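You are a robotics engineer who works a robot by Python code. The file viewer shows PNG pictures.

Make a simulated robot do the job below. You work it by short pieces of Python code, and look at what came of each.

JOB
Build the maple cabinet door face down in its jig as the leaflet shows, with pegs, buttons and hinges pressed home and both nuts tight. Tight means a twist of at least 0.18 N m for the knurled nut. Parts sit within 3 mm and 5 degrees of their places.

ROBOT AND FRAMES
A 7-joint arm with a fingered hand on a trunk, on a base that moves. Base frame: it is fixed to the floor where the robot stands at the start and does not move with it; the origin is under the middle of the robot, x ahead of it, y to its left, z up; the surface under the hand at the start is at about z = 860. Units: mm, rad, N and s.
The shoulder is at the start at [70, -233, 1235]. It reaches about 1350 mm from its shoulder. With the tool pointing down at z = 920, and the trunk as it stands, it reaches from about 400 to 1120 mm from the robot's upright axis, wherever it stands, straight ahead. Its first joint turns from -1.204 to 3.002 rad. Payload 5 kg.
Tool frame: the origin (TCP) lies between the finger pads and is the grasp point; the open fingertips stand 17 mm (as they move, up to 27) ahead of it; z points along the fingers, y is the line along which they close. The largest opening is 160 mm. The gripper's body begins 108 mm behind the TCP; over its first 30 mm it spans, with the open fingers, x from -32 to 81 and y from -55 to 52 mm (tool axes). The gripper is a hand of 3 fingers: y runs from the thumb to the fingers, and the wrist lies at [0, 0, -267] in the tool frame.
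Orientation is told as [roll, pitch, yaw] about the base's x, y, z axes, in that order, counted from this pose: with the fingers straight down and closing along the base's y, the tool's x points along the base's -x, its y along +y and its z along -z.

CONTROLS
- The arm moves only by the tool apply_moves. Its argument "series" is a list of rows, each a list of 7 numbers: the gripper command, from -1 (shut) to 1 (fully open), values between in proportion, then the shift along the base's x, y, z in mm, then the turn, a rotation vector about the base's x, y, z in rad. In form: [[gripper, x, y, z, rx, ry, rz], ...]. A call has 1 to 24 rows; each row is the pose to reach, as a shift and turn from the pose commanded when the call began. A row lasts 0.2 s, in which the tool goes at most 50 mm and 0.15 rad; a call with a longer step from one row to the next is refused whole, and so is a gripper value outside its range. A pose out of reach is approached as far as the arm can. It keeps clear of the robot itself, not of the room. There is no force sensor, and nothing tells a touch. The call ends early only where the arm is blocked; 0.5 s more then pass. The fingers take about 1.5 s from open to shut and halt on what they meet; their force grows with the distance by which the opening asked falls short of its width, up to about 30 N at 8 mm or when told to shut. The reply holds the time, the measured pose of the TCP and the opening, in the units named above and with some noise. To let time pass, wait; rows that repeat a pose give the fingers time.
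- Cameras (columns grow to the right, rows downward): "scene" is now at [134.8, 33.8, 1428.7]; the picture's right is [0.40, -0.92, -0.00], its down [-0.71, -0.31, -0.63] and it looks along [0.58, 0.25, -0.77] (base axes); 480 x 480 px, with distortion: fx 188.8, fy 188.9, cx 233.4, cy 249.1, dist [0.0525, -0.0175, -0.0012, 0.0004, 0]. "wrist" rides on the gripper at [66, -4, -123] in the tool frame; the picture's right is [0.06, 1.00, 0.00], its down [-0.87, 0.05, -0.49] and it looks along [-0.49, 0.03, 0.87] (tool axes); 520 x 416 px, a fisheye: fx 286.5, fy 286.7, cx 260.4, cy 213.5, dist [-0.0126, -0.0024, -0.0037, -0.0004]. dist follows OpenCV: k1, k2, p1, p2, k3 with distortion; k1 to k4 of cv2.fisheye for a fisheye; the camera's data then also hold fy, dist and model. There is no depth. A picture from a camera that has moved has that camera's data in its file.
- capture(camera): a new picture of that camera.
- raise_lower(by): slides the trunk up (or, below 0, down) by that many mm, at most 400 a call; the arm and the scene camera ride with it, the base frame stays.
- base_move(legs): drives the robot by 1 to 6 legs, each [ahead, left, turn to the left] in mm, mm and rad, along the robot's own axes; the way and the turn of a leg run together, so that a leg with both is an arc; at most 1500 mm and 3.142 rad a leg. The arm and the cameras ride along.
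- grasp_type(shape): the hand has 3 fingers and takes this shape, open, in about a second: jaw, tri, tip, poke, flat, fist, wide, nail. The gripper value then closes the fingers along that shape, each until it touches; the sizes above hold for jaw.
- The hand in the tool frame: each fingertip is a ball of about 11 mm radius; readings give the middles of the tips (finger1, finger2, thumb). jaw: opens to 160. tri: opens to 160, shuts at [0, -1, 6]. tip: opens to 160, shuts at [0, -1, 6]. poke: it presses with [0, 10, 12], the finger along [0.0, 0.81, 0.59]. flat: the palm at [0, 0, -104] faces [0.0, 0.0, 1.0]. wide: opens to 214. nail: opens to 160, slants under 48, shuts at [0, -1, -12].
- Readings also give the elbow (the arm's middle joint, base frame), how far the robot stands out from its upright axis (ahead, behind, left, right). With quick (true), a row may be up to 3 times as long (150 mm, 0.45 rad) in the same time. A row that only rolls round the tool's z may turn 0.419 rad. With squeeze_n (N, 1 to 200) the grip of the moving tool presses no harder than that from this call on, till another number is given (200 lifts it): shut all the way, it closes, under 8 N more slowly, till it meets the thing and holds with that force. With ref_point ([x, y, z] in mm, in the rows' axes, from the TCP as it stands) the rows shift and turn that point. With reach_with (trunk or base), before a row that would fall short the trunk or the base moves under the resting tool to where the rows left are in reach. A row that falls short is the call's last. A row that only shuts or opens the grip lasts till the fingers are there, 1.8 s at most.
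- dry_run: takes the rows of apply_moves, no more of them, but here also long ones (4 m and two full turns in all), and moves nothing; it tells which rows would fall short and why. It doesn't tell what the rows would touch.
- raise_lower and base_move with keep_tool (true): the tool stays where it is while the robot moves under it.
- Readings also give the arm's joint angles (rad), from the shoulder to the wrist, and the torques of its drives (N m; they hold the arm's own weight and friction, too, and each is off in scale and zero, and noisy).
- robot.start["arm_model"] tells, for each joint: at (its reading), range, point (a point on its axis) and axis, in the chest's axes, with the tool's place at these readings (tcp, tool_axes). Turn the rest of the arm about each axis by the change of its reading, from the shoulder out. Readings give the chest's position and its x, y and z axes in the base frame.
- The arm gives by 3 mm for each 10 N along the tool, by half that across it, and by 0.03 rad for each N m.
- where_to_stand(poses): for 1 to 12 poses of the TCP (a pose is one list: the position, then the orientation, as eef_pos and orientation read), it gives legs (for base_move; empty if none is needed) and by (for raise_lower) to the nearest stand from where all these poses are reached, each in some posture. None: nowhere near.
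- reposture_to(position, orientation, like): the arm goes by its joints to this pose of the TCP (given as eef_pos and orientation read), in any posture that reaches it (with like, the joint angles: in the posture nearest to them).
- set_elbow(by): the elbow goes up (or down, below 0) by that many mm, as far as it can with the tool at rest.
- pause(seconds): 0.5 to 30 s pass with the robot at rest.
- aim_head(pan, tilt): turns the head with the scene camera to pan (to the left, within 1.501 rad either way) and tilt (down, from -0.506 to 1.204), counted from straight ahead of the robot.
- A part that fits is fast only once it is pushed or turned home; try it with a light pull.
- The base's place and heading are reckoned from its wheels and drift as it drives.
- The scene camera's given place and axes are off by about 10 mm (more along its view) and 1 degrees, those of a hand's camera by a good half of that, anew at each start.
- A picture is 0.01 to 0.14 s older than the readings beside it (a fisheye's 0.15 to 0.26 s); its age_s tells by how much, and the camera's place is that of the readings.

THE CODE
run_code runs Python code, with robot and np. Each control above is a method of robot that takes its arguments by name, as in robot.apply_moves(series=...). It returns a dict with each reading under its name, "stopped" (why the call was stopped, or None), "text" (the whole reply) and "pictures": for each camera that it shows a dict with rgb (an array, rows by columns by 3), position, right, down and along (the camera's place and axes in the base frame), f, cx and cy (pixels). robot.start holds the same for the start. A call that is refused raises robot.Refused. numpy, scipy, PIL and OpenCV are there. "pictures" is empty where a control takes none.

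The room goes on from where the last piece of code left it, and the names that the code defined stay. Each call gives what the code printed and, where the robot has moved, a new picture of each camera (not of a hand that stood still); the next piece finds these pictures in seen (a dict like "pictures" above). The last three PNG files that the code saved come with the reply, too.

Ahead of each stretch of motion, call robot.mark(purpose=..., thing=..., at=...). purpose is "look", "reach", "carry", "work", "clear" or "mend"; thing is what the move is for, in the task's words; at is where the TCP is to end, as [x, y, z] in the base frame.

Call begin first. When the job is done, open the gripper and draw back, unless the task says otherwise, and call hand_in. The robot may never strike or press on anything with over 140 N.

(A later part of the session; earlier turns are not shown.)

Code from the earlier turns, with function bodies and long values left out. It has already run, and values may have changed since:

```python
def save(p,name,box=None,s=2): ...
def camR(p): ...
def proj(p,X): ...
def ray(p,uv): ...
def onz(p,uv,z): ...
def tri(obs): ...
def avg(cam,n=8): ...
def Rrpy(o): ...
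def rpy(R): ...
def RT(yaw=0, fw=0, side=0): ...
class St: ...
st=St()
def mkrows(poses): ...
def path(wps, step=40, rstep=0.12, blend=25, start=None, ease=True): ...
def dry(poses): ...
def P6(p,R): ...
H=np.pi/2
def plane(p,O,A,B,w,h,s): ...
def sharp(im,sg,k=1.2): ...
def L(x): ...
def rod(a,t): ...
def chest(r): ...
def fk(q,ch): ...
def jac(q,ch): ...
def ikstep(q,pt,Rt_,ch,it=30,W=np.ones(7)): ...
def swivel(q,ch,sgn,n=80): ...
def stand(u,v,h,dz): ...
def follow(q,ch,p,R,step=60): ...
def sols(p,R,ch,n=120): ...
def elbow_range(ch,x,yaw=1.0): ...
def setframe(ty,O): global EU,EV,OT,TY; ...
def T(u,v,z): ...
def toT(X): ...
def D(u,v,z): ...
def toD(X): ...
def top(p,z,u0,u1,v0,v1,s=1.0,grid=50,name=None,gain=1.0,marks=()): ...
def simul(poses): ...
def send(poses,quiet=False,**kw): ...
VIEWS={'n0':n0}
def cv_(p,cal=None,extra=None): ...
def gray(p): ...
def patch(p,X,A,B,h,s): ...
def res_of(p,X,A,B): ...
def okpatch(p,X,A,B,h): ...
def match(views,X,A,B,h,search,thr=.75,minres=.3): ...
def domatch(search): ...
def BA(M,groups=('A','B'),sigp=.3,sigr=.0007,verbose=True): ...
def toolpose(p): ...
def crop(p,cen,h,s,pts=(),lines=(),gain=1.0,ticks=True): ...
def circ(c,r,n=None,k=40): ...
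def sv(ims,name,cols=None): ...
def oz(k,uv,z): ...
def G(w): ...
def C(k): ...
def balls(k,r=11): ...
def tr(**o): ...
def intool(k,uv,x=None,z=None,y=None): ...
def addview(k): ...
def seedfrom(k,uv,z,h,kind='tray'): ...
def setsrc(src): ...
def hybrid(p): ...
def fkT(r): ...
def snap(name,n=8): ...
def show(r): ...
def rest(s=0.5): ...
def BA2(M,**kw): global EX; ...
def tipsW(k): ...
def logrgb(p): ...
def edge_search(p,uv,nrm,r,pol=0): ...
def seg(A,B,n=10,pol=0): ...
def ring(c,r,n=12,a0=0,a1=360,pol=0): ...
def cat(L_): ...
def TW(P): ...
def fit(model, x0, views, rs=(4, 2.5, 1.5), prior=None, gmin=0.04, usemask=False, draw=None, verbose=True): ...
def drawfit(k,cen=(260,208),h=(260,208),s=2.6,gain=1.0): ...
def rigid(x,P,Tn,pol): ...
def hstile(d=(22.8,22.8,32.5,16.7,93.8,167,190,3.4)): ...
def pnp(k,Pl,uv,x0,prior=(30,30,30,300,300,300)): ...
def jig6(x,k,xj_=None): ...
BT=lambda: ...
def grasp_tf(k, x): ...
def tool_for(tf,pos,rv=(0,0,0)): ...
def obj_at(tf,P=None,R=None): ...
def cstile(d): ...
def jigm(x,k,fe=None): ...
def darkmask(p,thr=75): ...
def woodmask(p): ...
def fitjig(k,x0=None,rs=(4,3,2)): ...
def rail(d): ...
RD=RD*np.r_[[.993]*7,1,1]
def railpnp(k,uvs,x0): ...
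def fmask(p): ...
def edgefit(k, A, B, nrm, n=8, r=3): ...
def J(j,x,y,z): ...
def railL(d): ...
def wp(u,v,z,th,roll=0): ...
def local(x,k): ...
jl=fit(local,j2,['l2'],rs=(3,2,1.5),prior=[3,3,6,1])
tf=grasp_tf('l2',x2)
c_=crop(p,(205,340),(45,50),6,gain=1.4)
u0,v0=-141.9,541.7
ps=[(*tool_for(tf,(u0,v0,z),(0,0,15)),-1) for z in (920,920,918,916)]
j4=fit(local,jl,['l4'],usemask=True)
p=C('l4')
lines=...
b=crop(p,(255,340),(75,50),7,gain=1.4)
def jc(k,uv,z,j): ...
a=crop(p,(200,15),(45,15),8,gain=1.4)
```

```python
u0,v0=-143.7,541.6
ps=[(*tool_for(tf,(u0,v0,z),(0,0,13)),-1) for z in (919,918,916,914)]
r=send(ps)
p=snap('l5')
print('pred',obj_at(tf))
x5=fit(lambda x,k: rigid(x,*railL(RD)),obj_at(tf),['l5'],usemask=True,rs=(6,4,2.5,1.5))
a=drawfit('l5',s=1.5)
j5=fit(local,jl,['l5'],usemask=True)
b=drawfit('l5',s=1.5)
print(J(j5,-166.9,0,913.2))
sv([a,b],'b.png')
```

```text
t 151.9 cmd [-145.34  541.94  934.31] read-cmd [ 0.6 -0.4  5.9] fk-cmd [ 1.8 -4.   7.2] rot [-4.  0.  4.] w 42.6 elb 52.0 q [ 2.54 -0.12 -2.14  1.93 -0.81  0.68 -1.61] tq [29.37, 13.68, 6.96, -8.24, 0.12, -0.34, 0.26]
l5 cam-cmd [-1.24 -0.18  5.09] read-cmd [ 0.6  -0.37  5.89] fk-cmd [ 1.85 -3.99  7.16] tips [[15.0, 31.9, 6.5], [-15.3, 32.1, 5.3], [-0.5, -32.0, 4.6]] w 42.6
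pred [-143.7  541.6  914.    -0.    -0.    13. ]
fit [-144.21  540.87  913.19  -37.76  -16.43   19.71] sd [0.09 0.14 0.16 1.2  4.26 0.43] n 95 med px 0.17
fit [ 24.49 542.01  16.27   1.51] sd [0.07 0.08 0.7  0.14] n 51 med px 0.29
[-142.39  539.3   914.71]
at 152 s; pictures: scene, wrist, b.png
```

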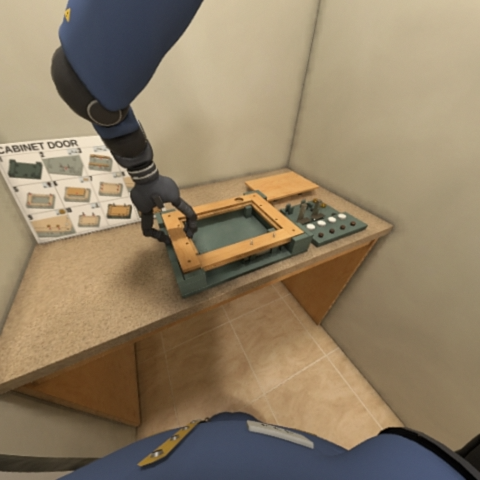

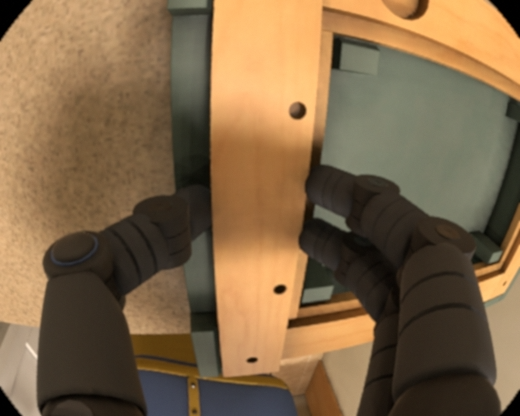

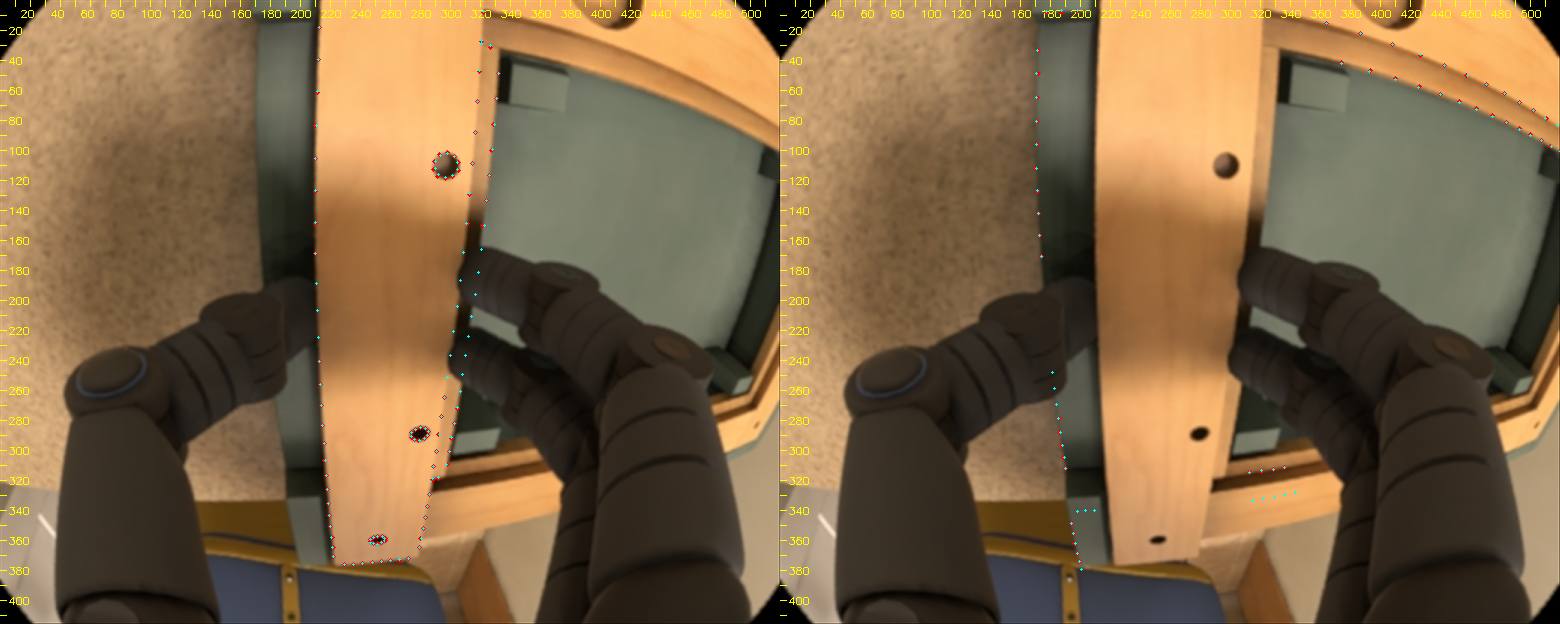

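```python
j5=fit(local,[23.2,543.3,15,-6],['l5'],usemask=True); print(J(j5,-166.9,0,913.2))
u0,v0=-143.7,541.6
ps=[(*tool_for(tf,(u0,v0,z),(0,0,13)),-1) for z in (923,923.5)]
r=send(ps)
p=snap('l6')
print('pred',obj_at(tf))
x6=fit(lambda x,k: rigid(x,*railL(RD)),obj_at(tf)+[0,0,-1,-25,-10,0],['l6'],usemask=True,rs=(6,4,2.5,1.5))
a=drawfit('l6',s=1.5)
j6=fit(local,[24.8,543.3,15,-1.5],['l6'],usemask=True)
b=drawfit('l6',s=1.5)
print(J(j6,-166.9,0,913.2))
sv([a,b],'b.png')
```

```text
fit [ 23.56 543.5   14.85  -5.79] sd [0.08 0.08 0.68 0.11] n 60 med px 0.3
[-143.32  541.03  907.41]
t 152.6 cmd [-145.34  541.94  943.81] read-cmd [-0.2 -0.7  1. ] fk-cmd [ 0.3 -4.3  3.5] rot [-3. -1.  3.] w 42.5 elb 51.0 q [ 2.54 -0.12 -2.14  1.93 -0.81  0.69 -1.61] tq [36.45, 18.42, 9.43, -10.24, -0.5, -0.07, 0.2]
l6 cam-cmd [-1.67 -1.09  1.71] read-cmd [-0.17 -0.74  0.99] fk-cmd [ 0.28 -4.28  3.48] tips [[15.8, 30.8, 6.8], [-15.3, 32.1, 5.3], [-0.5, -32.0, 4.6]] w 42.5
pred [-143.7  541.6  923.5   -0.    -0.    13. ]
fit [-144.15  540.8   922.1   -42.77  -26.55   17.06] sd [0.1  0.15 0.17 1.22 4.51 0.46] n 95 med px 0.16
fit [ 23.99 543.55  14.95   1.71] sd [0.08 0.08 0.7  0.11] n 61 med px 0.27
[-142.89  541.05  914.91]
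at 153 s; pictures: scene, wrist, b.png
```

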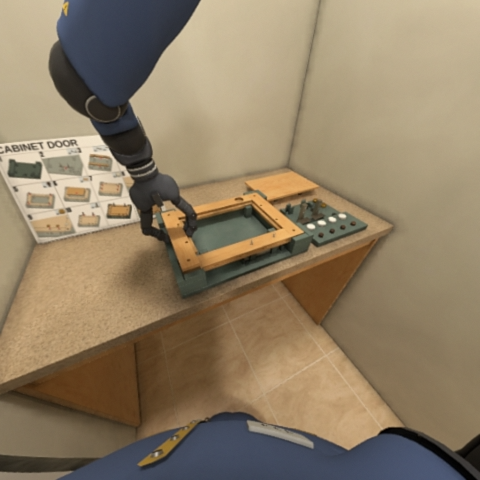

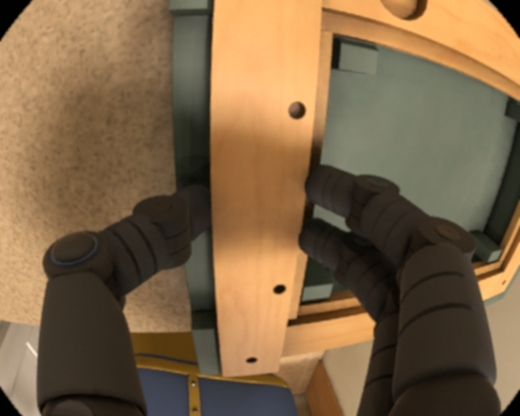

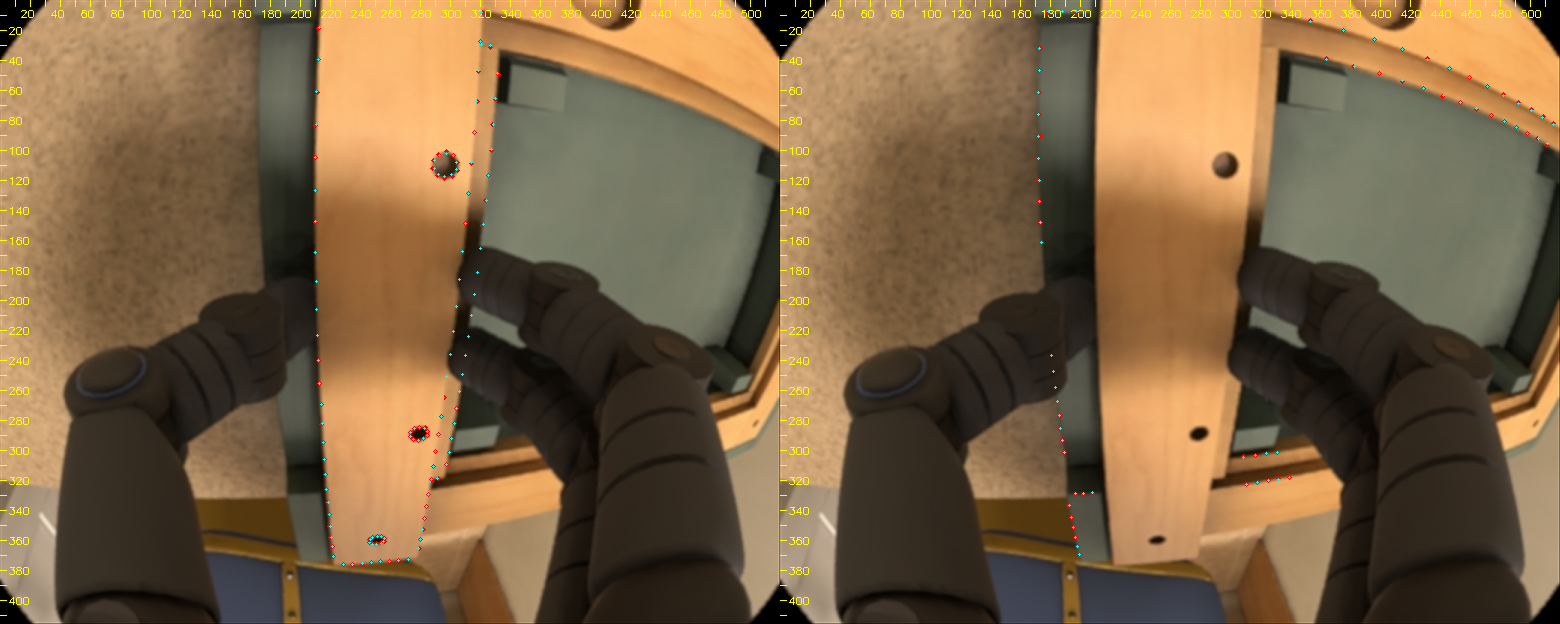

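```python
tf6=grasp_tf('l6',x6)
ps=[(*tool_for(tf6,(-144.5,541.0,z),(t,-20,13)),-1) for z,t in ((920.5,-36),(917.8,-26),(915.6,-14),(913.6,-4),(912.3,0))]
for p in ps: print(toT(p[0]))
r=send(ps)
p=snap('l7')
print('pred',obj_at(tf6))
x7=fit(lambda x,k: rigid(x,*railL(RD)),obj_at(tf6),['l7'],usemask=True,rs=(8,6,4,2.5,1.5))
a=drawfit('l7',s=1.5)
j7=fit(local,[24.3,543.3,15,-1.5],['l7'],usemask=True)
b=drawfit('l7',s=1.5)
print(J(j7,-166.9,0,913.2))
sv([a,b],'b.png')
```

```text
[-145.54  542.    942.22]
[-145.54  541.78  939.53]
[-145.54  541.52  937.34]
[-145.53  541.3   935.34]
[-145.53  541.22  934.04]
t 153.8 cmd [-145.53  541.22  934.04] read-cmd [ 0.1 -0.9  3.2] fk-cmd [ 1.2 -3.5  5.9] rot [-3.  9.  5.] w 42.5 elb 60.0 q [ 2.54 -0.1  -2.13  1.96 -0.8   0.63 -1.58] tq [31.29, 14.59, 7.78, -8.7, -0.2, -0.47, 0.23]
l7 cam-cmd [-0.24 -0.89  2.8 ] read-cmd [ 0.14 -0.91  3.16] fk-cmd [ 1.18 -3.48  5.92] tips [[15.3, 31.9, 5.5], [-15.3, 32.1, 5.3], [-0.1, -31.7, 4.2]] w 42.5
pred [-144.5  541.   912.3    0.   -20.    13. ]
fit [-144.7   541.06  912.46    7.15   -5.22   16.82] sd [0.1  0.13 0.18 1.23 4.58 0.44] n 95 med px 0.19
fit [ 23.49 543.61  17.97  -4.19] sd [0.07 0.09 0.69 0.11] n 60 med px 0.32
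[-143.38  540.61  909.01]
at 154 s; pictures: scene, wrist, b.png
```

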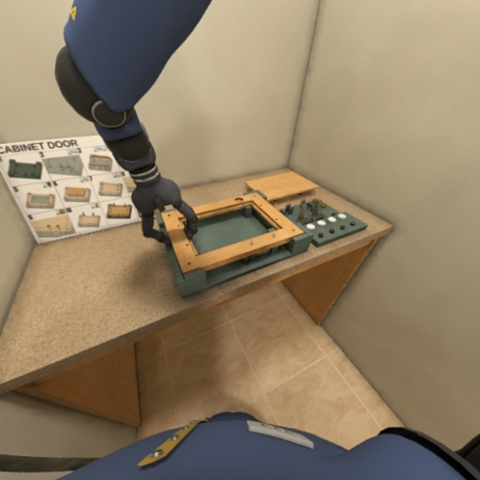

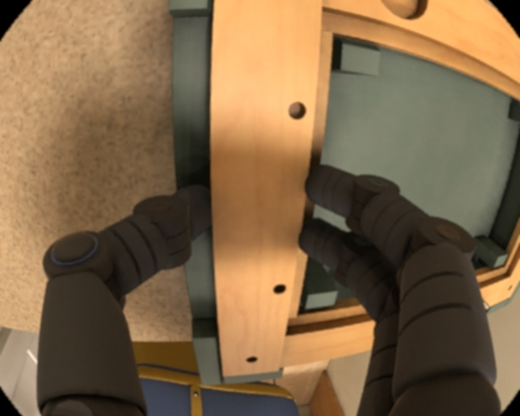

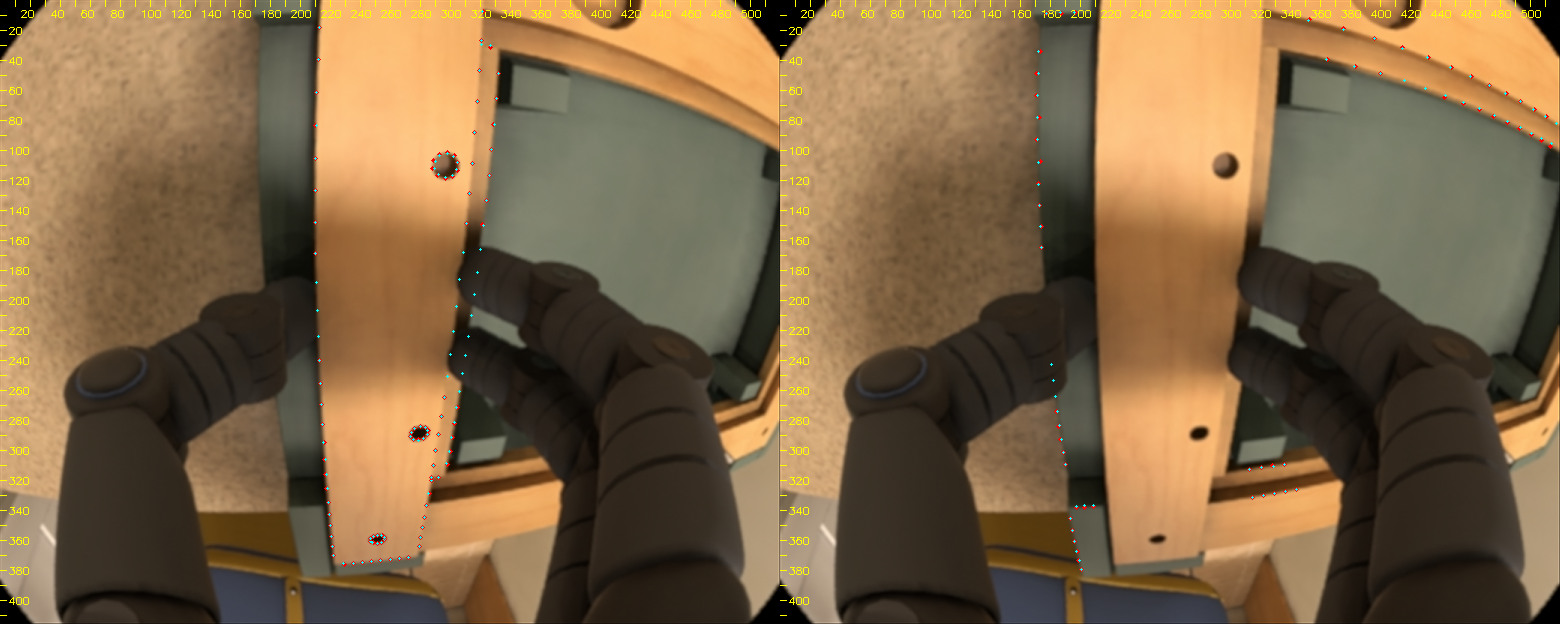

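```python
ps=[(*tool_for(tf6,(-144.0,541.0,z),(-4,-20,13)),-1) for z in (911,910.5)]
r=send(ps)
robot.mark(purpose='clear',thing='left rail',at=L(st.p+[0,0,60]))
r=send([(st.p,st.R,G(60)),(st.p+[0,0,2.5],st.R,G(72))],squeeze_n=200)
p=snap('l8')
x8=fit(lambda x,k: rigid(x,*railL(RD)),[-144.3,541,912,0,0,16],['l8'],usemask=True,rs=(8,6,4,2.5,1.5))
a=drawfit('l8',s=1.5)
j8=fit(local,[24.0,543.3,16,-1.5],['l8'],usemask=True)
b=drawfit('l8',s=1.5)
print(J(j8,-166.9,0,913.2))
sv([a,b],'b.png')
p=C('l8')
sv([crop(p,(255,340),(75,50),6,gain=1.3),crop(p,(330,40),(50,40),6,gain=1.2)],'a.png')
```

```text
t 154.3 cmd [-145.03  541.3   932.24] read-cmd [-0.5 -1.   4.7] fk-cmd [ 0.3 -3.8  6.3] rot [ 1. 12.  5.] w 42.6 elb 63.0 q [ 2.53 -0.1  -2.13  1.96 -0.8   0.63 -1.58] tq [30.06, 14.11, 7.46, -7.91, 0.0, -0.59, 0.25]
t 156.2 cmd [-145.03  541.3   934.74] read-cmd [ 1.1 -1.6 -0.6] fk-cmd [ 1.4 -5.3  2.2] rot [4. 4. 6.] w 78.0 elb 61.0 q [ 2.54 -0.1  -2.13  1.97 -0.8   0.62 -1.57] tq [35.13, 16.29, 9.18, -9.49, -0.62, 0.17, 0.2]
l8 cam-cmd [-1.48 -1.79 -0.03] read-cmd [ 1.11 -1.62 -0.64] fk-cmd [ 1.36 -5.26  2.16] tips [[15.0, 45.7, 6.4], [-15.4, 45.8, 5.8], [-0.6, -54.4, 4.8]] w 78.0
fit [-143.37  540.67  914.65    5.6     1.97   17.71] sd [0.08 0.08 0.14 1.11 3.55 0.46] n 109 med px 0.14
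fit [ 24.03 542.85  18.08   0.95] sd [0.06 0.08 0.59 0.1 ] n 60 med px 0.25
[-142.84  539.83  914.15]
at 156 s; pictures: scene, wrist, b.png, a.png
```

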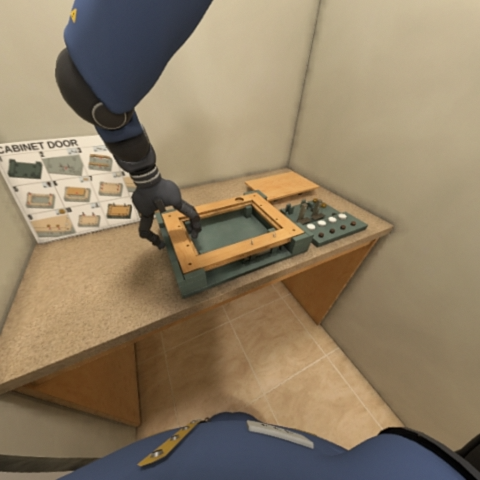

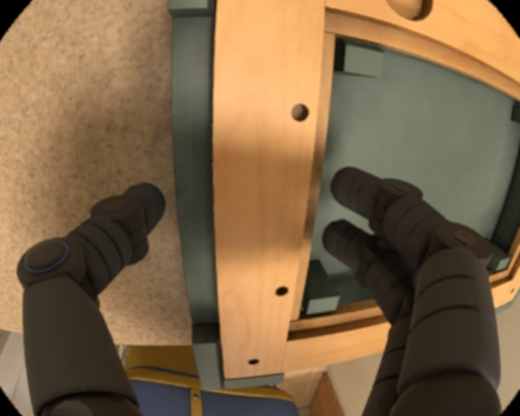

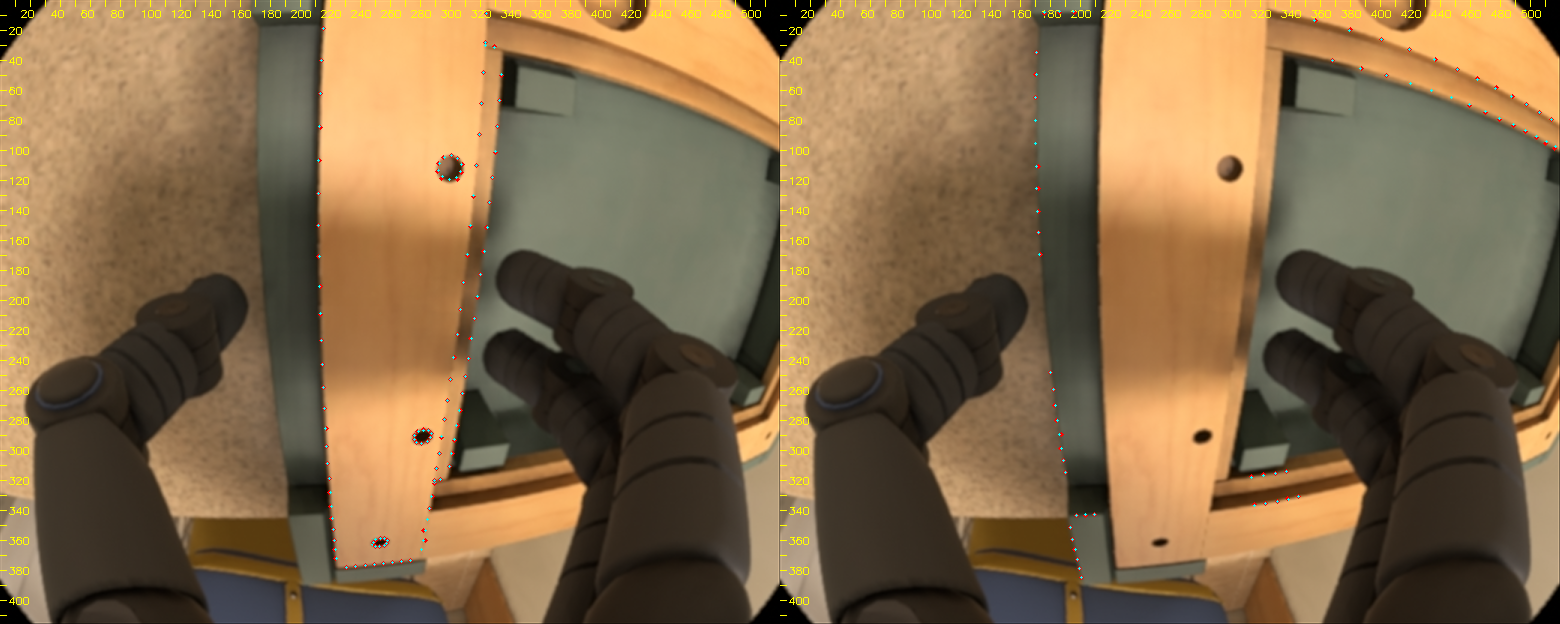

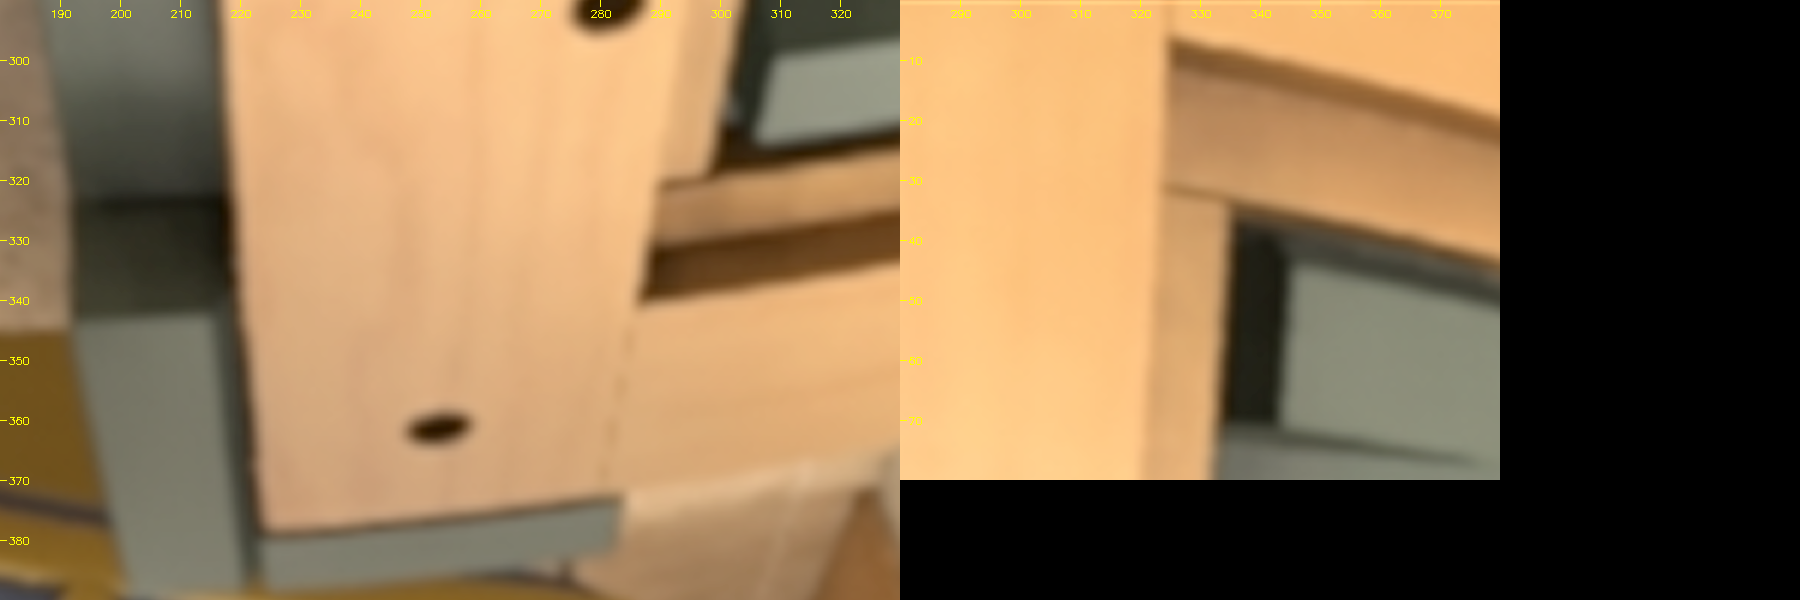

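```python
for k in VIEWS:
    p=C(k) if 'cmd' in VIEWS[k] else VIEWS[k]
    try:
        uv=proj(p,T(380,410,890)); d=np.linalg.norm(T(380,410,890)-p['position'])
        print(k,p['rgb'].shape,toT(p['position']).round(0),uv.round(0),int(d))
    except Exception as e: print(k,'err',e)
import glob; print(sorted(glob.glob('*.png')))
```

```text
n0 (416, 520, 3) [ 249.  533. 1181.] [302. -80.] 342
tray1 (416, 520, 3) [ 413.  578. 1149.] [423. 124.] 309
h1 (416, 520, 3) [ 415.  602. 1068.] [486. 158.] 264
h2 (416, 520, 3) [ 417.  600. 1002.] [538. 197.] 224
h3 (416, 520, 3) [ 417.  600. 1004.] [536. 196.] 224
h4 (416, 520, 3) [ 417.  600. 1024.] [518. 183.] 235
h5 (416, 520, 3) [ 417.  600. 1086.] [472. 152.] 276
h6 (416, 520, 3) [ 281.  593. 1064.] [ 39. 201.] 271
h7 (416, 520, 3) [285. 590. 992.] [-12. 244.] 227
h8 (416, 520, 3) [285. 590. 987.] [-15. 248.] 225
h9 (416, 520, 3) [285. 589. 982.] [-19. 253.] 222
h10 (416, 520, 3) [ 285.  589. 1002.] [ -3. 237.] 231
h11 (416, 520, 3) [ 347.  536. 1091.] [199. -80.] 239
h12 (416, 520, 3) [ 349.  536. 1043.] [ 187. -109.] 200
h13 (416, 520, 3) [ 349.  536. 1043.] [ 187. -109.] 200
h14 (416, 520, 3) [ 349.  536. 1063.] [193. -96.] 216
c1 (416, 520, 3) [  73.  365. 1094.] [-11. 177.] 370
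c2 (416, 520, 3) [  75.  360. 1061.] [-28. 193.] 353
c3 (416, 520, 3) [  75.  360. 1061.] [-28. 193.] 353
c4 (416, 520, 3) [  76.  363. 1049.] [-35. 194.] 346
c5 (416, 520, 3) [  76.  359. 1049.] [-34. 198.] 346
c6 (416, 520, 3) [  76.  359. 1049.] [-34. 198.] 346
s0 (416, 520, 3) [  95.  513. 1159.] [ 90. -91.] 405
s1 (416, 520, 3) [ 119.  779. 1104.] [556. -22.] 499
s2 (416, 520, 3) [ 113.  784. 1023.] [581. -19.] 478
s3 (416, 520, 3) [113. 783. 992.] [593. -11.] 470
s4 (416, 520, 3) [ 113.  785. 1022.] [582. -19.] 479
s5 (416, 520, 3) [  92.  412. 1103.] [ 305. -165.] 358
s6 (416, 520, 3) [  89.  412. 1082.] [ 304. -173.] 348
s7 (416, 520, 3) [  93.  416. 1064.] [ 305. -180.] 335
s8 (416, 520, 3) [  93.  416. 1058.] [ 306. -181.] 332
s9 (416, 520, 3) [  91.  417. 1054.] [ 305. -181.] 332
t0 (416, 520, 3) [ 108.  524. 1168.] [ 383. -116.] 405
t1 (416, 520, 3) [ 111.  871. 1034.] [607.  24.] 552
t2 (416, 520, 3) [ 121.  871. 1021.] [613.  32.] 544
t3 (416, 520, 3) [  90.  690. 1081.] [485. -87.] 446
t4 (416, 520, 3) [  89.  692. 1055.] [500. -86.] 437
t5 (416, 520, 3) [  89.  692. 1049.] [503. -86.] 435
t6 (416, 520, 3) [  89.  692. 1051.] [502. -86.] 436
r0 (416, 520, 3) [-262.  481. 1083.] [-93.  58.] 673
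r1 (416, 520, 3) [-263.  482. 1041.] [-104.   66.] 664
r2 (416, 520, 3) [ 194.  480. 1080.] [-9. 18.] 275
r3 (416, 520, 3) [ 192.  479. 1059.] [-25.  17.] 262
r4 (416, 520, 3) [ 191.  479. 1053.] [-28.  17.] 258
r5 (416, 520, 3) [ 192.  479. 1054.] [-28.  18.] 259
l0 (416, 520, 3) [-398.  453. 1039.] [-83.   4.] 793
l1 (416, 520, 3) [-387.  453. 1030.] [-84.   5.] 780
l2 (416, 520, 3) [-172.  609. 1073.] [521. 244.] 614
l3 (416, 520, 3) [-169.  608. 1054.] [530. 256.] 606
l4 (416, 520, 3) [-169.  609. 1052.] [530. 257.] 605
l5 (416, 520, 3) [-170.  609. 1050.] [532. 257.] 606
l6 (416, 520, 3) [-170.  609. 1060.] [529. 254.] 609
l7 (416, 520, 3) [-168.  603. 1053.] [537. 261.] 604
l8 (416, 520, 3) [-168.  603. 1054.] [536. 261.] 604
['a.png', 'b.png', 'c.png']
at 156 s; pictures: none, as the robot has not moved
```

```python
ims=[]
for k,cen,h,s in (('h1',(465,160),(55,100),4),('h6',(55,190),(55,100),4),('h7',(55,200),(55,100),4),('r5',(55,60),(55,100),4)):
    ims.append(crop(C(k),cen,h,s,gain=1.5))
sv(ims,'a.png')
sv([VIEWS['tray1']['rgb'],VIEWS['h6']['rgb'],VIEWS['h11']['rgb'],VIEWS['r2']['rgb'],VIEWS['c1']['rgb'],VIEWS['n0']['rgb']],'b.png',cols=3)
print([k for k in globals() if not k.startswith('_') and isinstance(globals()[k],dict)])
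```

```text
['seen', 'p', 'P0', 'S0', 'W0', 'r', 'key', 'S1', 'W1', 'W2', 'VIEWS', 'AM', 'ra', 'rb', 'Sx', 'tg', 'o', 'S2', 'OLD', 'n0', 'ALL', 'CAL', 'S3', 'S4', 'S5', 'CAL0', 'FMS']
at 156 s; pictures: a.png, b.png
```

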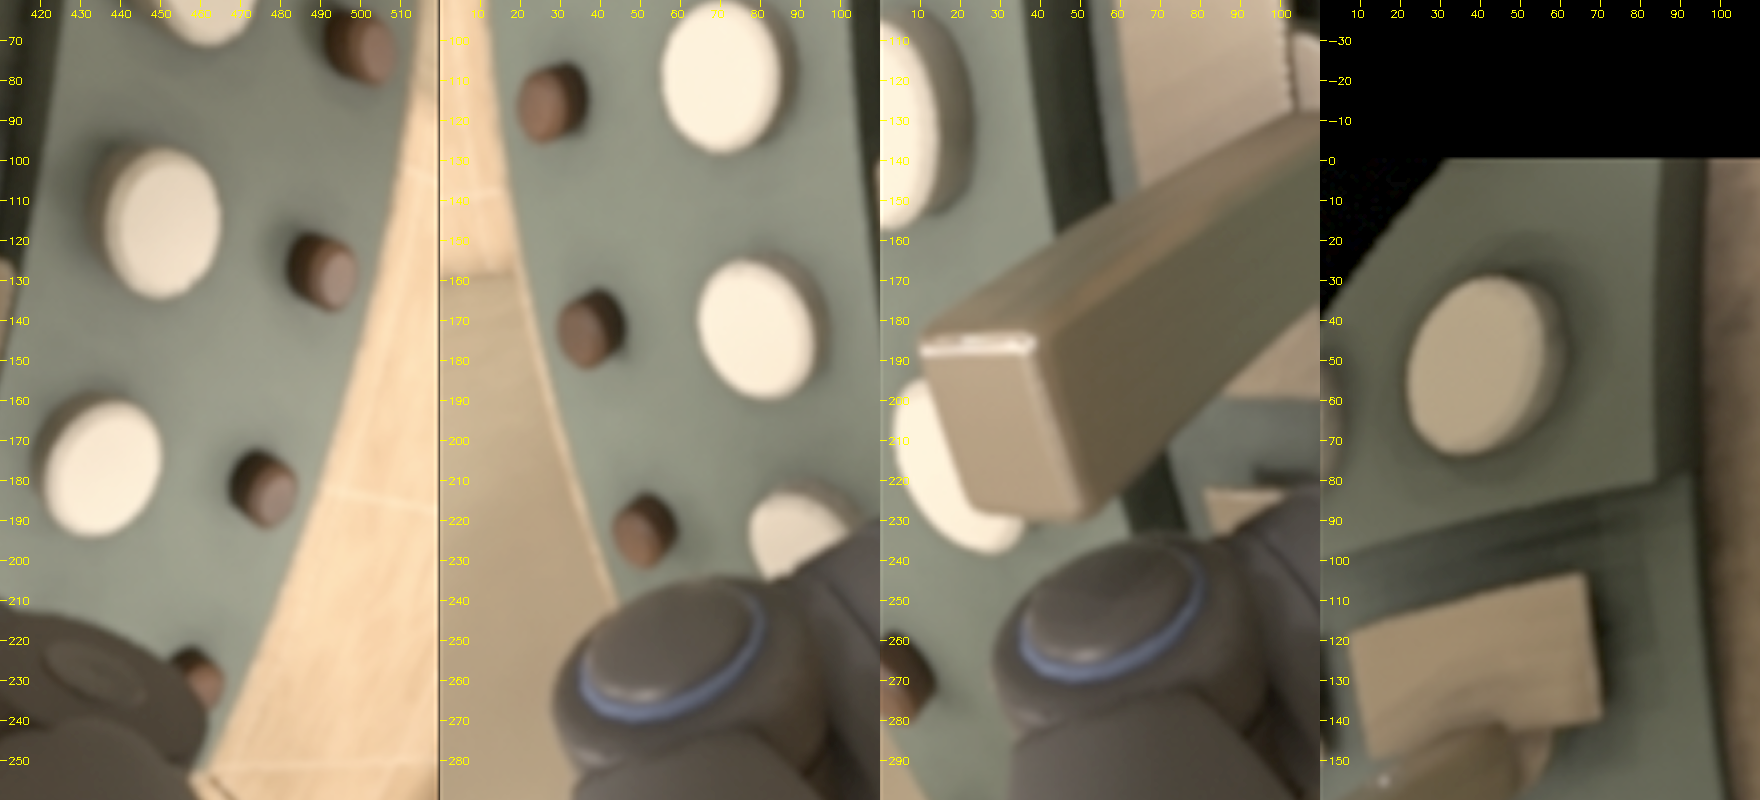

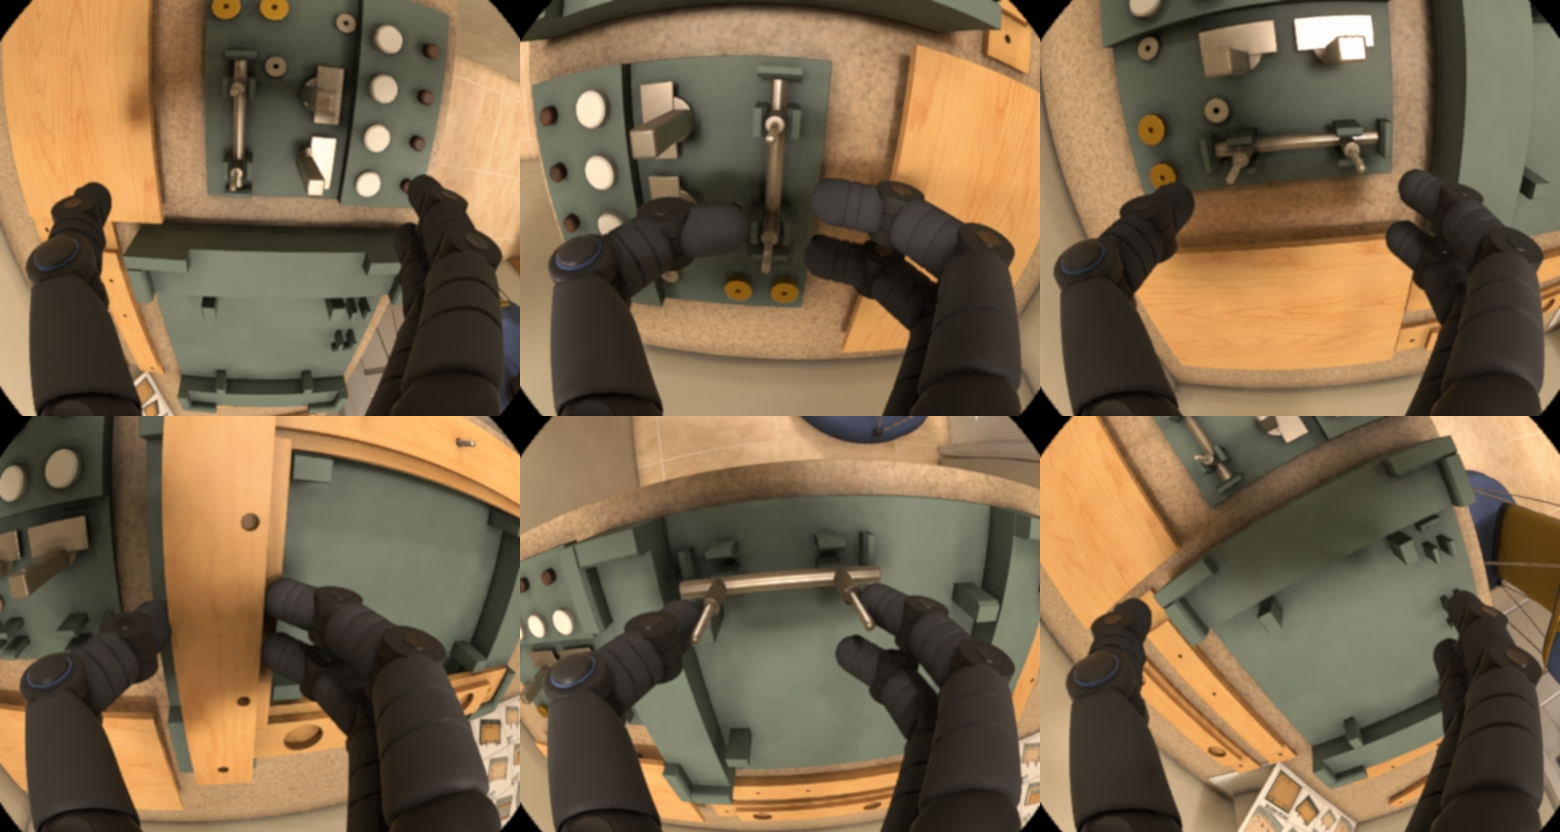

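```python
print(tr(h1=(477.5,183.5),h6=(35.5,174)))
print(tr(h1=(493.5,129),h6=(49,224.5)))
print(tr(h1=(435.5,177),h6=(79,172)))
```

```text
(array([356.14, 410.27, 888.31]), array([-0.8, -0.3, -0.9,  0.3]))
(array([405.97, 409.73, 887.78]), array([-1.2, -0.5, -1.1,  0.5]))
(array([354.87, 459.14, 886.44]), array([-0.9, -0.3, -1. ,  0.3]))
at 156 s; pictures: none, as the robot has not moved
```

```python
ims=[]
for k in ('h6','h7','h8','h9','h10','h4'):
    rd=VIEWS[k]['read']; print(k,rd['shape'],rd['width'],rd['fingertips'],toT(VIEWS[k]['cmd'][0]))
    ims.append(crop(C(k),(260,230),(110,70),2.8,gain=2.0,lines=balls(k)))
sv(ims,'a.png',cols=3)
print(robot.start['text'][:3000])
```

```text
h6 nail 25.4 [[15.4, 24.1, -12.7], [-15.2, 24.3, -11.8], [0.5, -24.7, -12.8]] [348.5 597.  945. ]
h7 nail 25.4 [[15.4, 24.1, -12.7], [-15.2, 24.3, -11.8], [0.5, -24.7, -12.8]] [352.  593.8 873. ]
h8 nail 25.4 [[15.4, 24.1, -12.7], [-15.2, 24.3, -11.8], [0.5, -24.7, -12.8]] [352.  593.8 868.5]
h9 nail 11.3 [[14.6, 16.3, -12.4], [-15.3, 14.8, -12.0], [-0.2, -17.6, -13.0]] [352.  593.2 863.3]
h10 nail 0.2 [[15.4, 9.3, -12.4], [-14.7, 9.1, -11.9], [0.8, -12.5, -14.6]] [352.  593.2 883.3]
h4 jaw 0.0 [[14.8, 8.3, 4.8], [-14.3, 7.7, 4.8], [-0.1, -2.8, 1.9]] [349.3 595.8 905.2]
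clock: 0.0
eef_pos: [563.7, 306.1, 1199.2]
orientation: [0.0, 0.001, -0.001]
width: 159.6
shape: jaw
fingertips: [[14.6, 89.9, 7.4], [-14.3, 90.1, 6.5], [1.0, -91.3, 4.8]]
joint angles: [2.203, -0.122, -1.583, 1.585, -1.461, 0.621, 1.737]
joint torques: [41.89, 14.93, 16.64, -7.66, 0.0, 0.19, 0.17]
elbow: [518.2, -126.3, 1561.5]
trunk travel left (down, up): [-625.0, 315.0]
robot x, y, heading: [-0.5, -2.4, -0.001]
stands out: [622.0, 280.0, 409.0, 311.0]
chest position: [5.2, -0.5, 1235.1]
chest axes: [[1.0, 0.0, -0.0041], [0.0, 1.0, 0.0004], [0.0041, -0.0004, 1.0]]
head pan, tilt: [0.41, 0.883]
at 156 s; pictures: a.png
```

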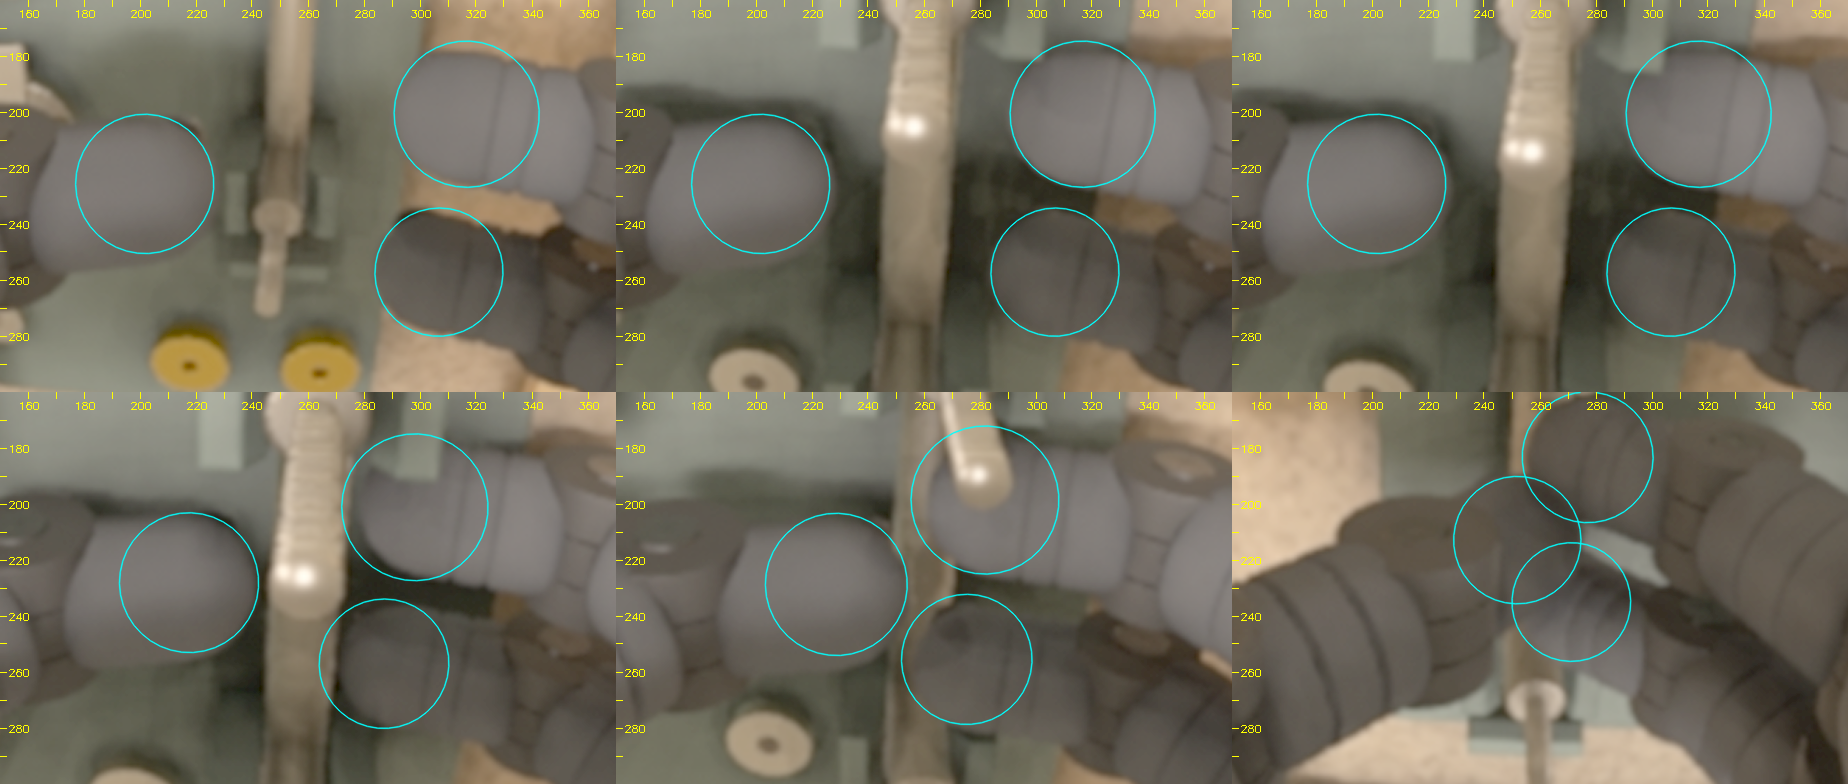

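```python
print([ (j['range']) for j in robot.start['arm_model']['joints']] if 'joints' in robot.start['arm_model'] else robot.start['arm_model'])
print(st.last['joint angles'],toT(np.array(st.last['elbow'])), st.last["joints allow a turn about the tool's z of"])
for yaw in (np.pi,3*np.pi/4,H,H/2,0.0):
    out=[]
    for u in (306,456):
        wps=[(st.p+[0,0,60],None,None),(T(100,480,1010),RT((np.pi+yaw)/2),None),(T(u,410,960),RT(yaw),None),(T(u,410,878),None,None)]
        ps=path(wps); q,eu,em=simul(ps); out.append((u,len(ps),q.round(2),round(eu),round(em,1)))
    print(round(yaw,2),*out,sep='\n   ')
```

```text
{'at': [2.20243, -0.12182, -1.58371, 1.58389, -1.46067, 0.62151, 1.7366], 'range': [[-1.15192, 2.96706], [-0.40143, 2.56563], [-2.56563, 2.56563], [0.03491, 2.51327], [-1.46608, 1.46608], [-2.00713, 2.00713], [-3.00197, 3.00197]], 'point': [[64.9, -144.8, 0.9], [64.9, -232.8, 0.9], [199.5, -212.2, 100.2], [510.1, -126.9, 328.7], [497.4, 298.4, 312.5], [552.1, 307.5, 236.3], [552.5, 307.4, 181.3]], 'axis': [[0.0, -1.0, 0.0004], [0.5938, -0.0003, -0.8046], [0.7987, 0.1218, 0.5893], [-0.595, 0.0131, 0.8036], [0.7974, 0.1348, 0.5882], [-0.1655, 0.9862, -0.0017], [0.0075, -0.0005, -1.0]], 'slides': [False, False, False, False, False, False, False], 'tcp': [554.1, 307.3, -30.5], 'tool_axes': [[-1.0, -0.0004, -0.0075], [-0.0004, 1.0, -0.0005], [0.0075, -0.0005, -1.0]]}
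[2.536, -0.103, -2.129, 1.967, -0.803, 0.621, -1.574] [  61.1   255.66 1529.4 ] [4.712, -1.396]
3.14
   (306, 17, array([ 2.53,  0.68, -2.57,  2.13, -0.97,  0.44, -2.34]), 431, np.float64(0.0))
   (456, 21, array([ 2.47,  0.84, -2.57,  1.9 , -1.16,  0.44, -2.7 ]), 485, np.float64(0.0))
2.36
   (306, 17, array([ 2.53,  0.68, -2.57,  2.13, -0.97,  0.44, -1.55]), 431, np.float64(0.0))
   (456, 21, array([ 2.47,  0.84, -2.57,  1.9 , -1.16,  0.44, -1.92]), 485, np.float64(0.0))
1.57
   (306, 18, array([ 2.51,  0.7 , -2.54,  2.13, -1.  ,  0.44, -0.77]), 437, np.float64(0.0))
   (456, 21, array([ 2.47,  0.84, -2.57,  1.9 , -1.16,  0.44, -1.13]), 485, np.float64(0.0))
0.79
   (306, 25, array([ 2.47,  0.74, -2.46,  2.13, -1.08,  0.42, -0.  ]), 456, np.float64(0.0))
   (456, 25, array([ 2.47,  0.84, -2.57,  1.9 , -1.16,  0.44, -0.35]), 485, np.float64(0.0))
0.0
   (306, 31, array([ 2.42,  0.78, -2.38,  2.12, -1.15,  0.41,  0.77]), 471, np.float64(0.0))
   (456, 31, array([ 2.45,  0.86, -2.52,  1.9 , -1.2 ,  0.43,  0.43]), 492, np.float64(0.0))
at 156 s; pictures: none, as the robot has not moved
```

```python
p=C('h6')
sv([crop(p,(130,250),(130,90),3.5,gain=2.0),crop(p,(390,250),(130,90),3.5,gain=2.0)],'a.png')
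for uv,x in (((52,250),14),((150,212),12),((375,190),26),((462,238),28)):
    print(uv,intool('h6',uv,x=x).round(1))
for uv,x in (((30,262),0),((20,262),8)): print(uv,intool('h6',uv,x=x).round(1))
```

```text
(52, 250) [ 14.  -71.3 -55.9]
(150, 212) [ 12.  -43.9 -23. ]
(375, 190) [ 26.   45.1 -21.6]
(462, 238) [ 28.   63.6 -58. ]
(30, 262) [  0.  -96.  -49.6]
(20, 262) [  8.  -90.2 -58.9]
at 156 s; pictures: a.png
```

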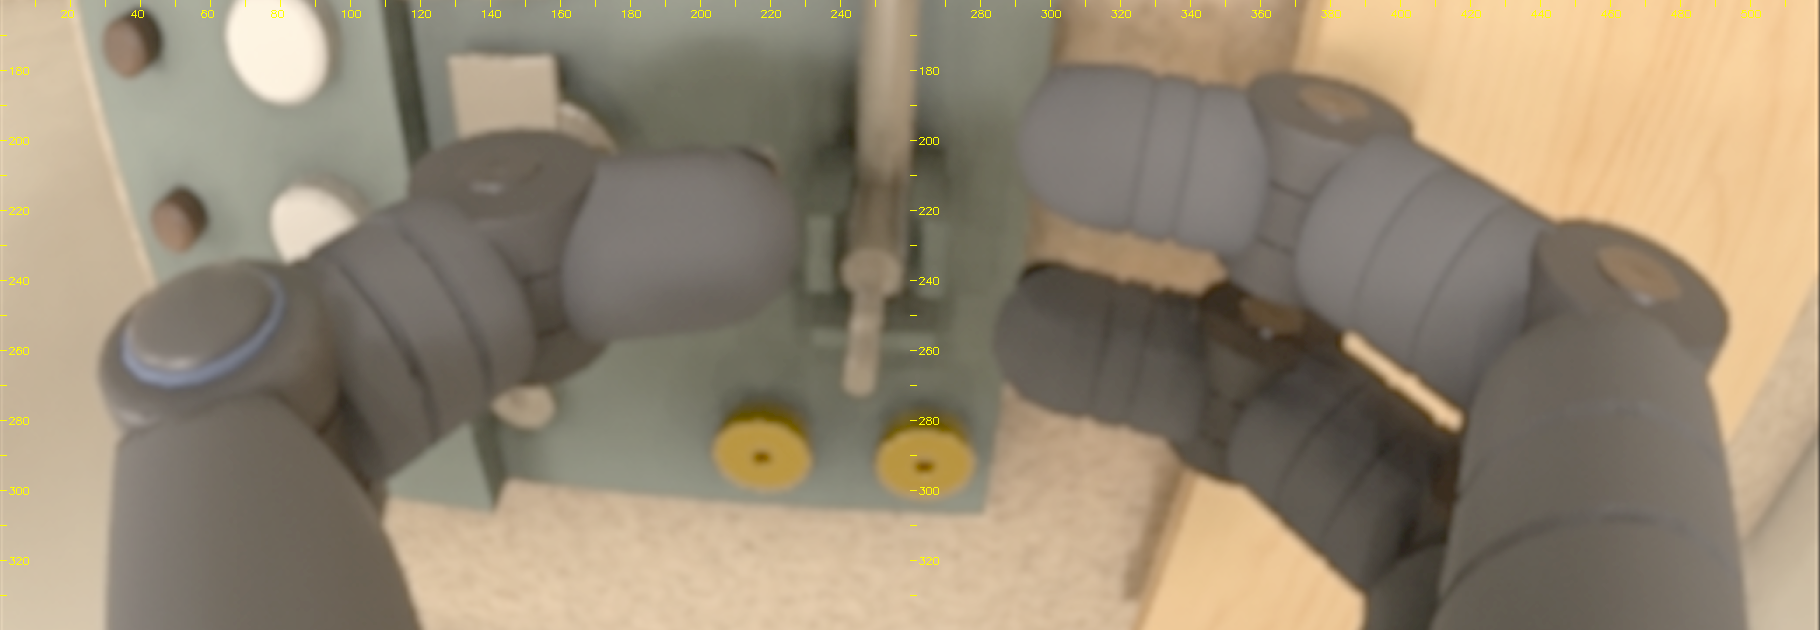

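```python
YP=3*np.pi/4
robot.mark(purpose='reach',thing='first peg',at=L(T(306,410,879)))
r=robot.grasp_type(shape='nail'); st.last=r; st.g=1
wps=[(T(-140,541,1000),None,0.6),(T(200,440,1010),RT(YP+.1),G(40)),(T(306,410,990),RT(YP),G(32)),(T(306,410,920),None,G(30))]
ps=path(wps,blend=35); print(len(ps),simul(ps))
r=send(ps)
p=snap('p1')
sv(crop(C('p1'),(260,208),(260,208),2.6,gain=1.5),'a.png')
```

```text
17 (array([ 2.59,  0.67, -2.57,  2.12, -0.99,  0.52, -1.57]), np.float64(417.8318394568326), np.float64(0.007970571518505947))
t 161.2 cmd [306. 410. 920.] read-cmd [ 0.9 -0.1  0.5] fk-cmd [-1.3 -2.2  2.9] rot [ 1. -1. -2.] w 30.6 elb 466.0 q [ 2.46  0.78 -2.34  2.1  -1.2   0.47 -1.6 ] tq [36.01, -16.24, 16.52, -7.12, 0.06, 0.09, 0.17]
p1 cam-cmd [0.48 0.24 1.  ] read-cmd [ 0.95 -0.07  0.5 ] fk-cmd [-1.25 -2.19  2.87] tips [[15.2, 26.0, -12.7], [-14.2, 26.2, -12.1], [-1.0, -26.7, -12.7]] w 30.6
at 161 s; pictures: scene, wrist, a.png
```

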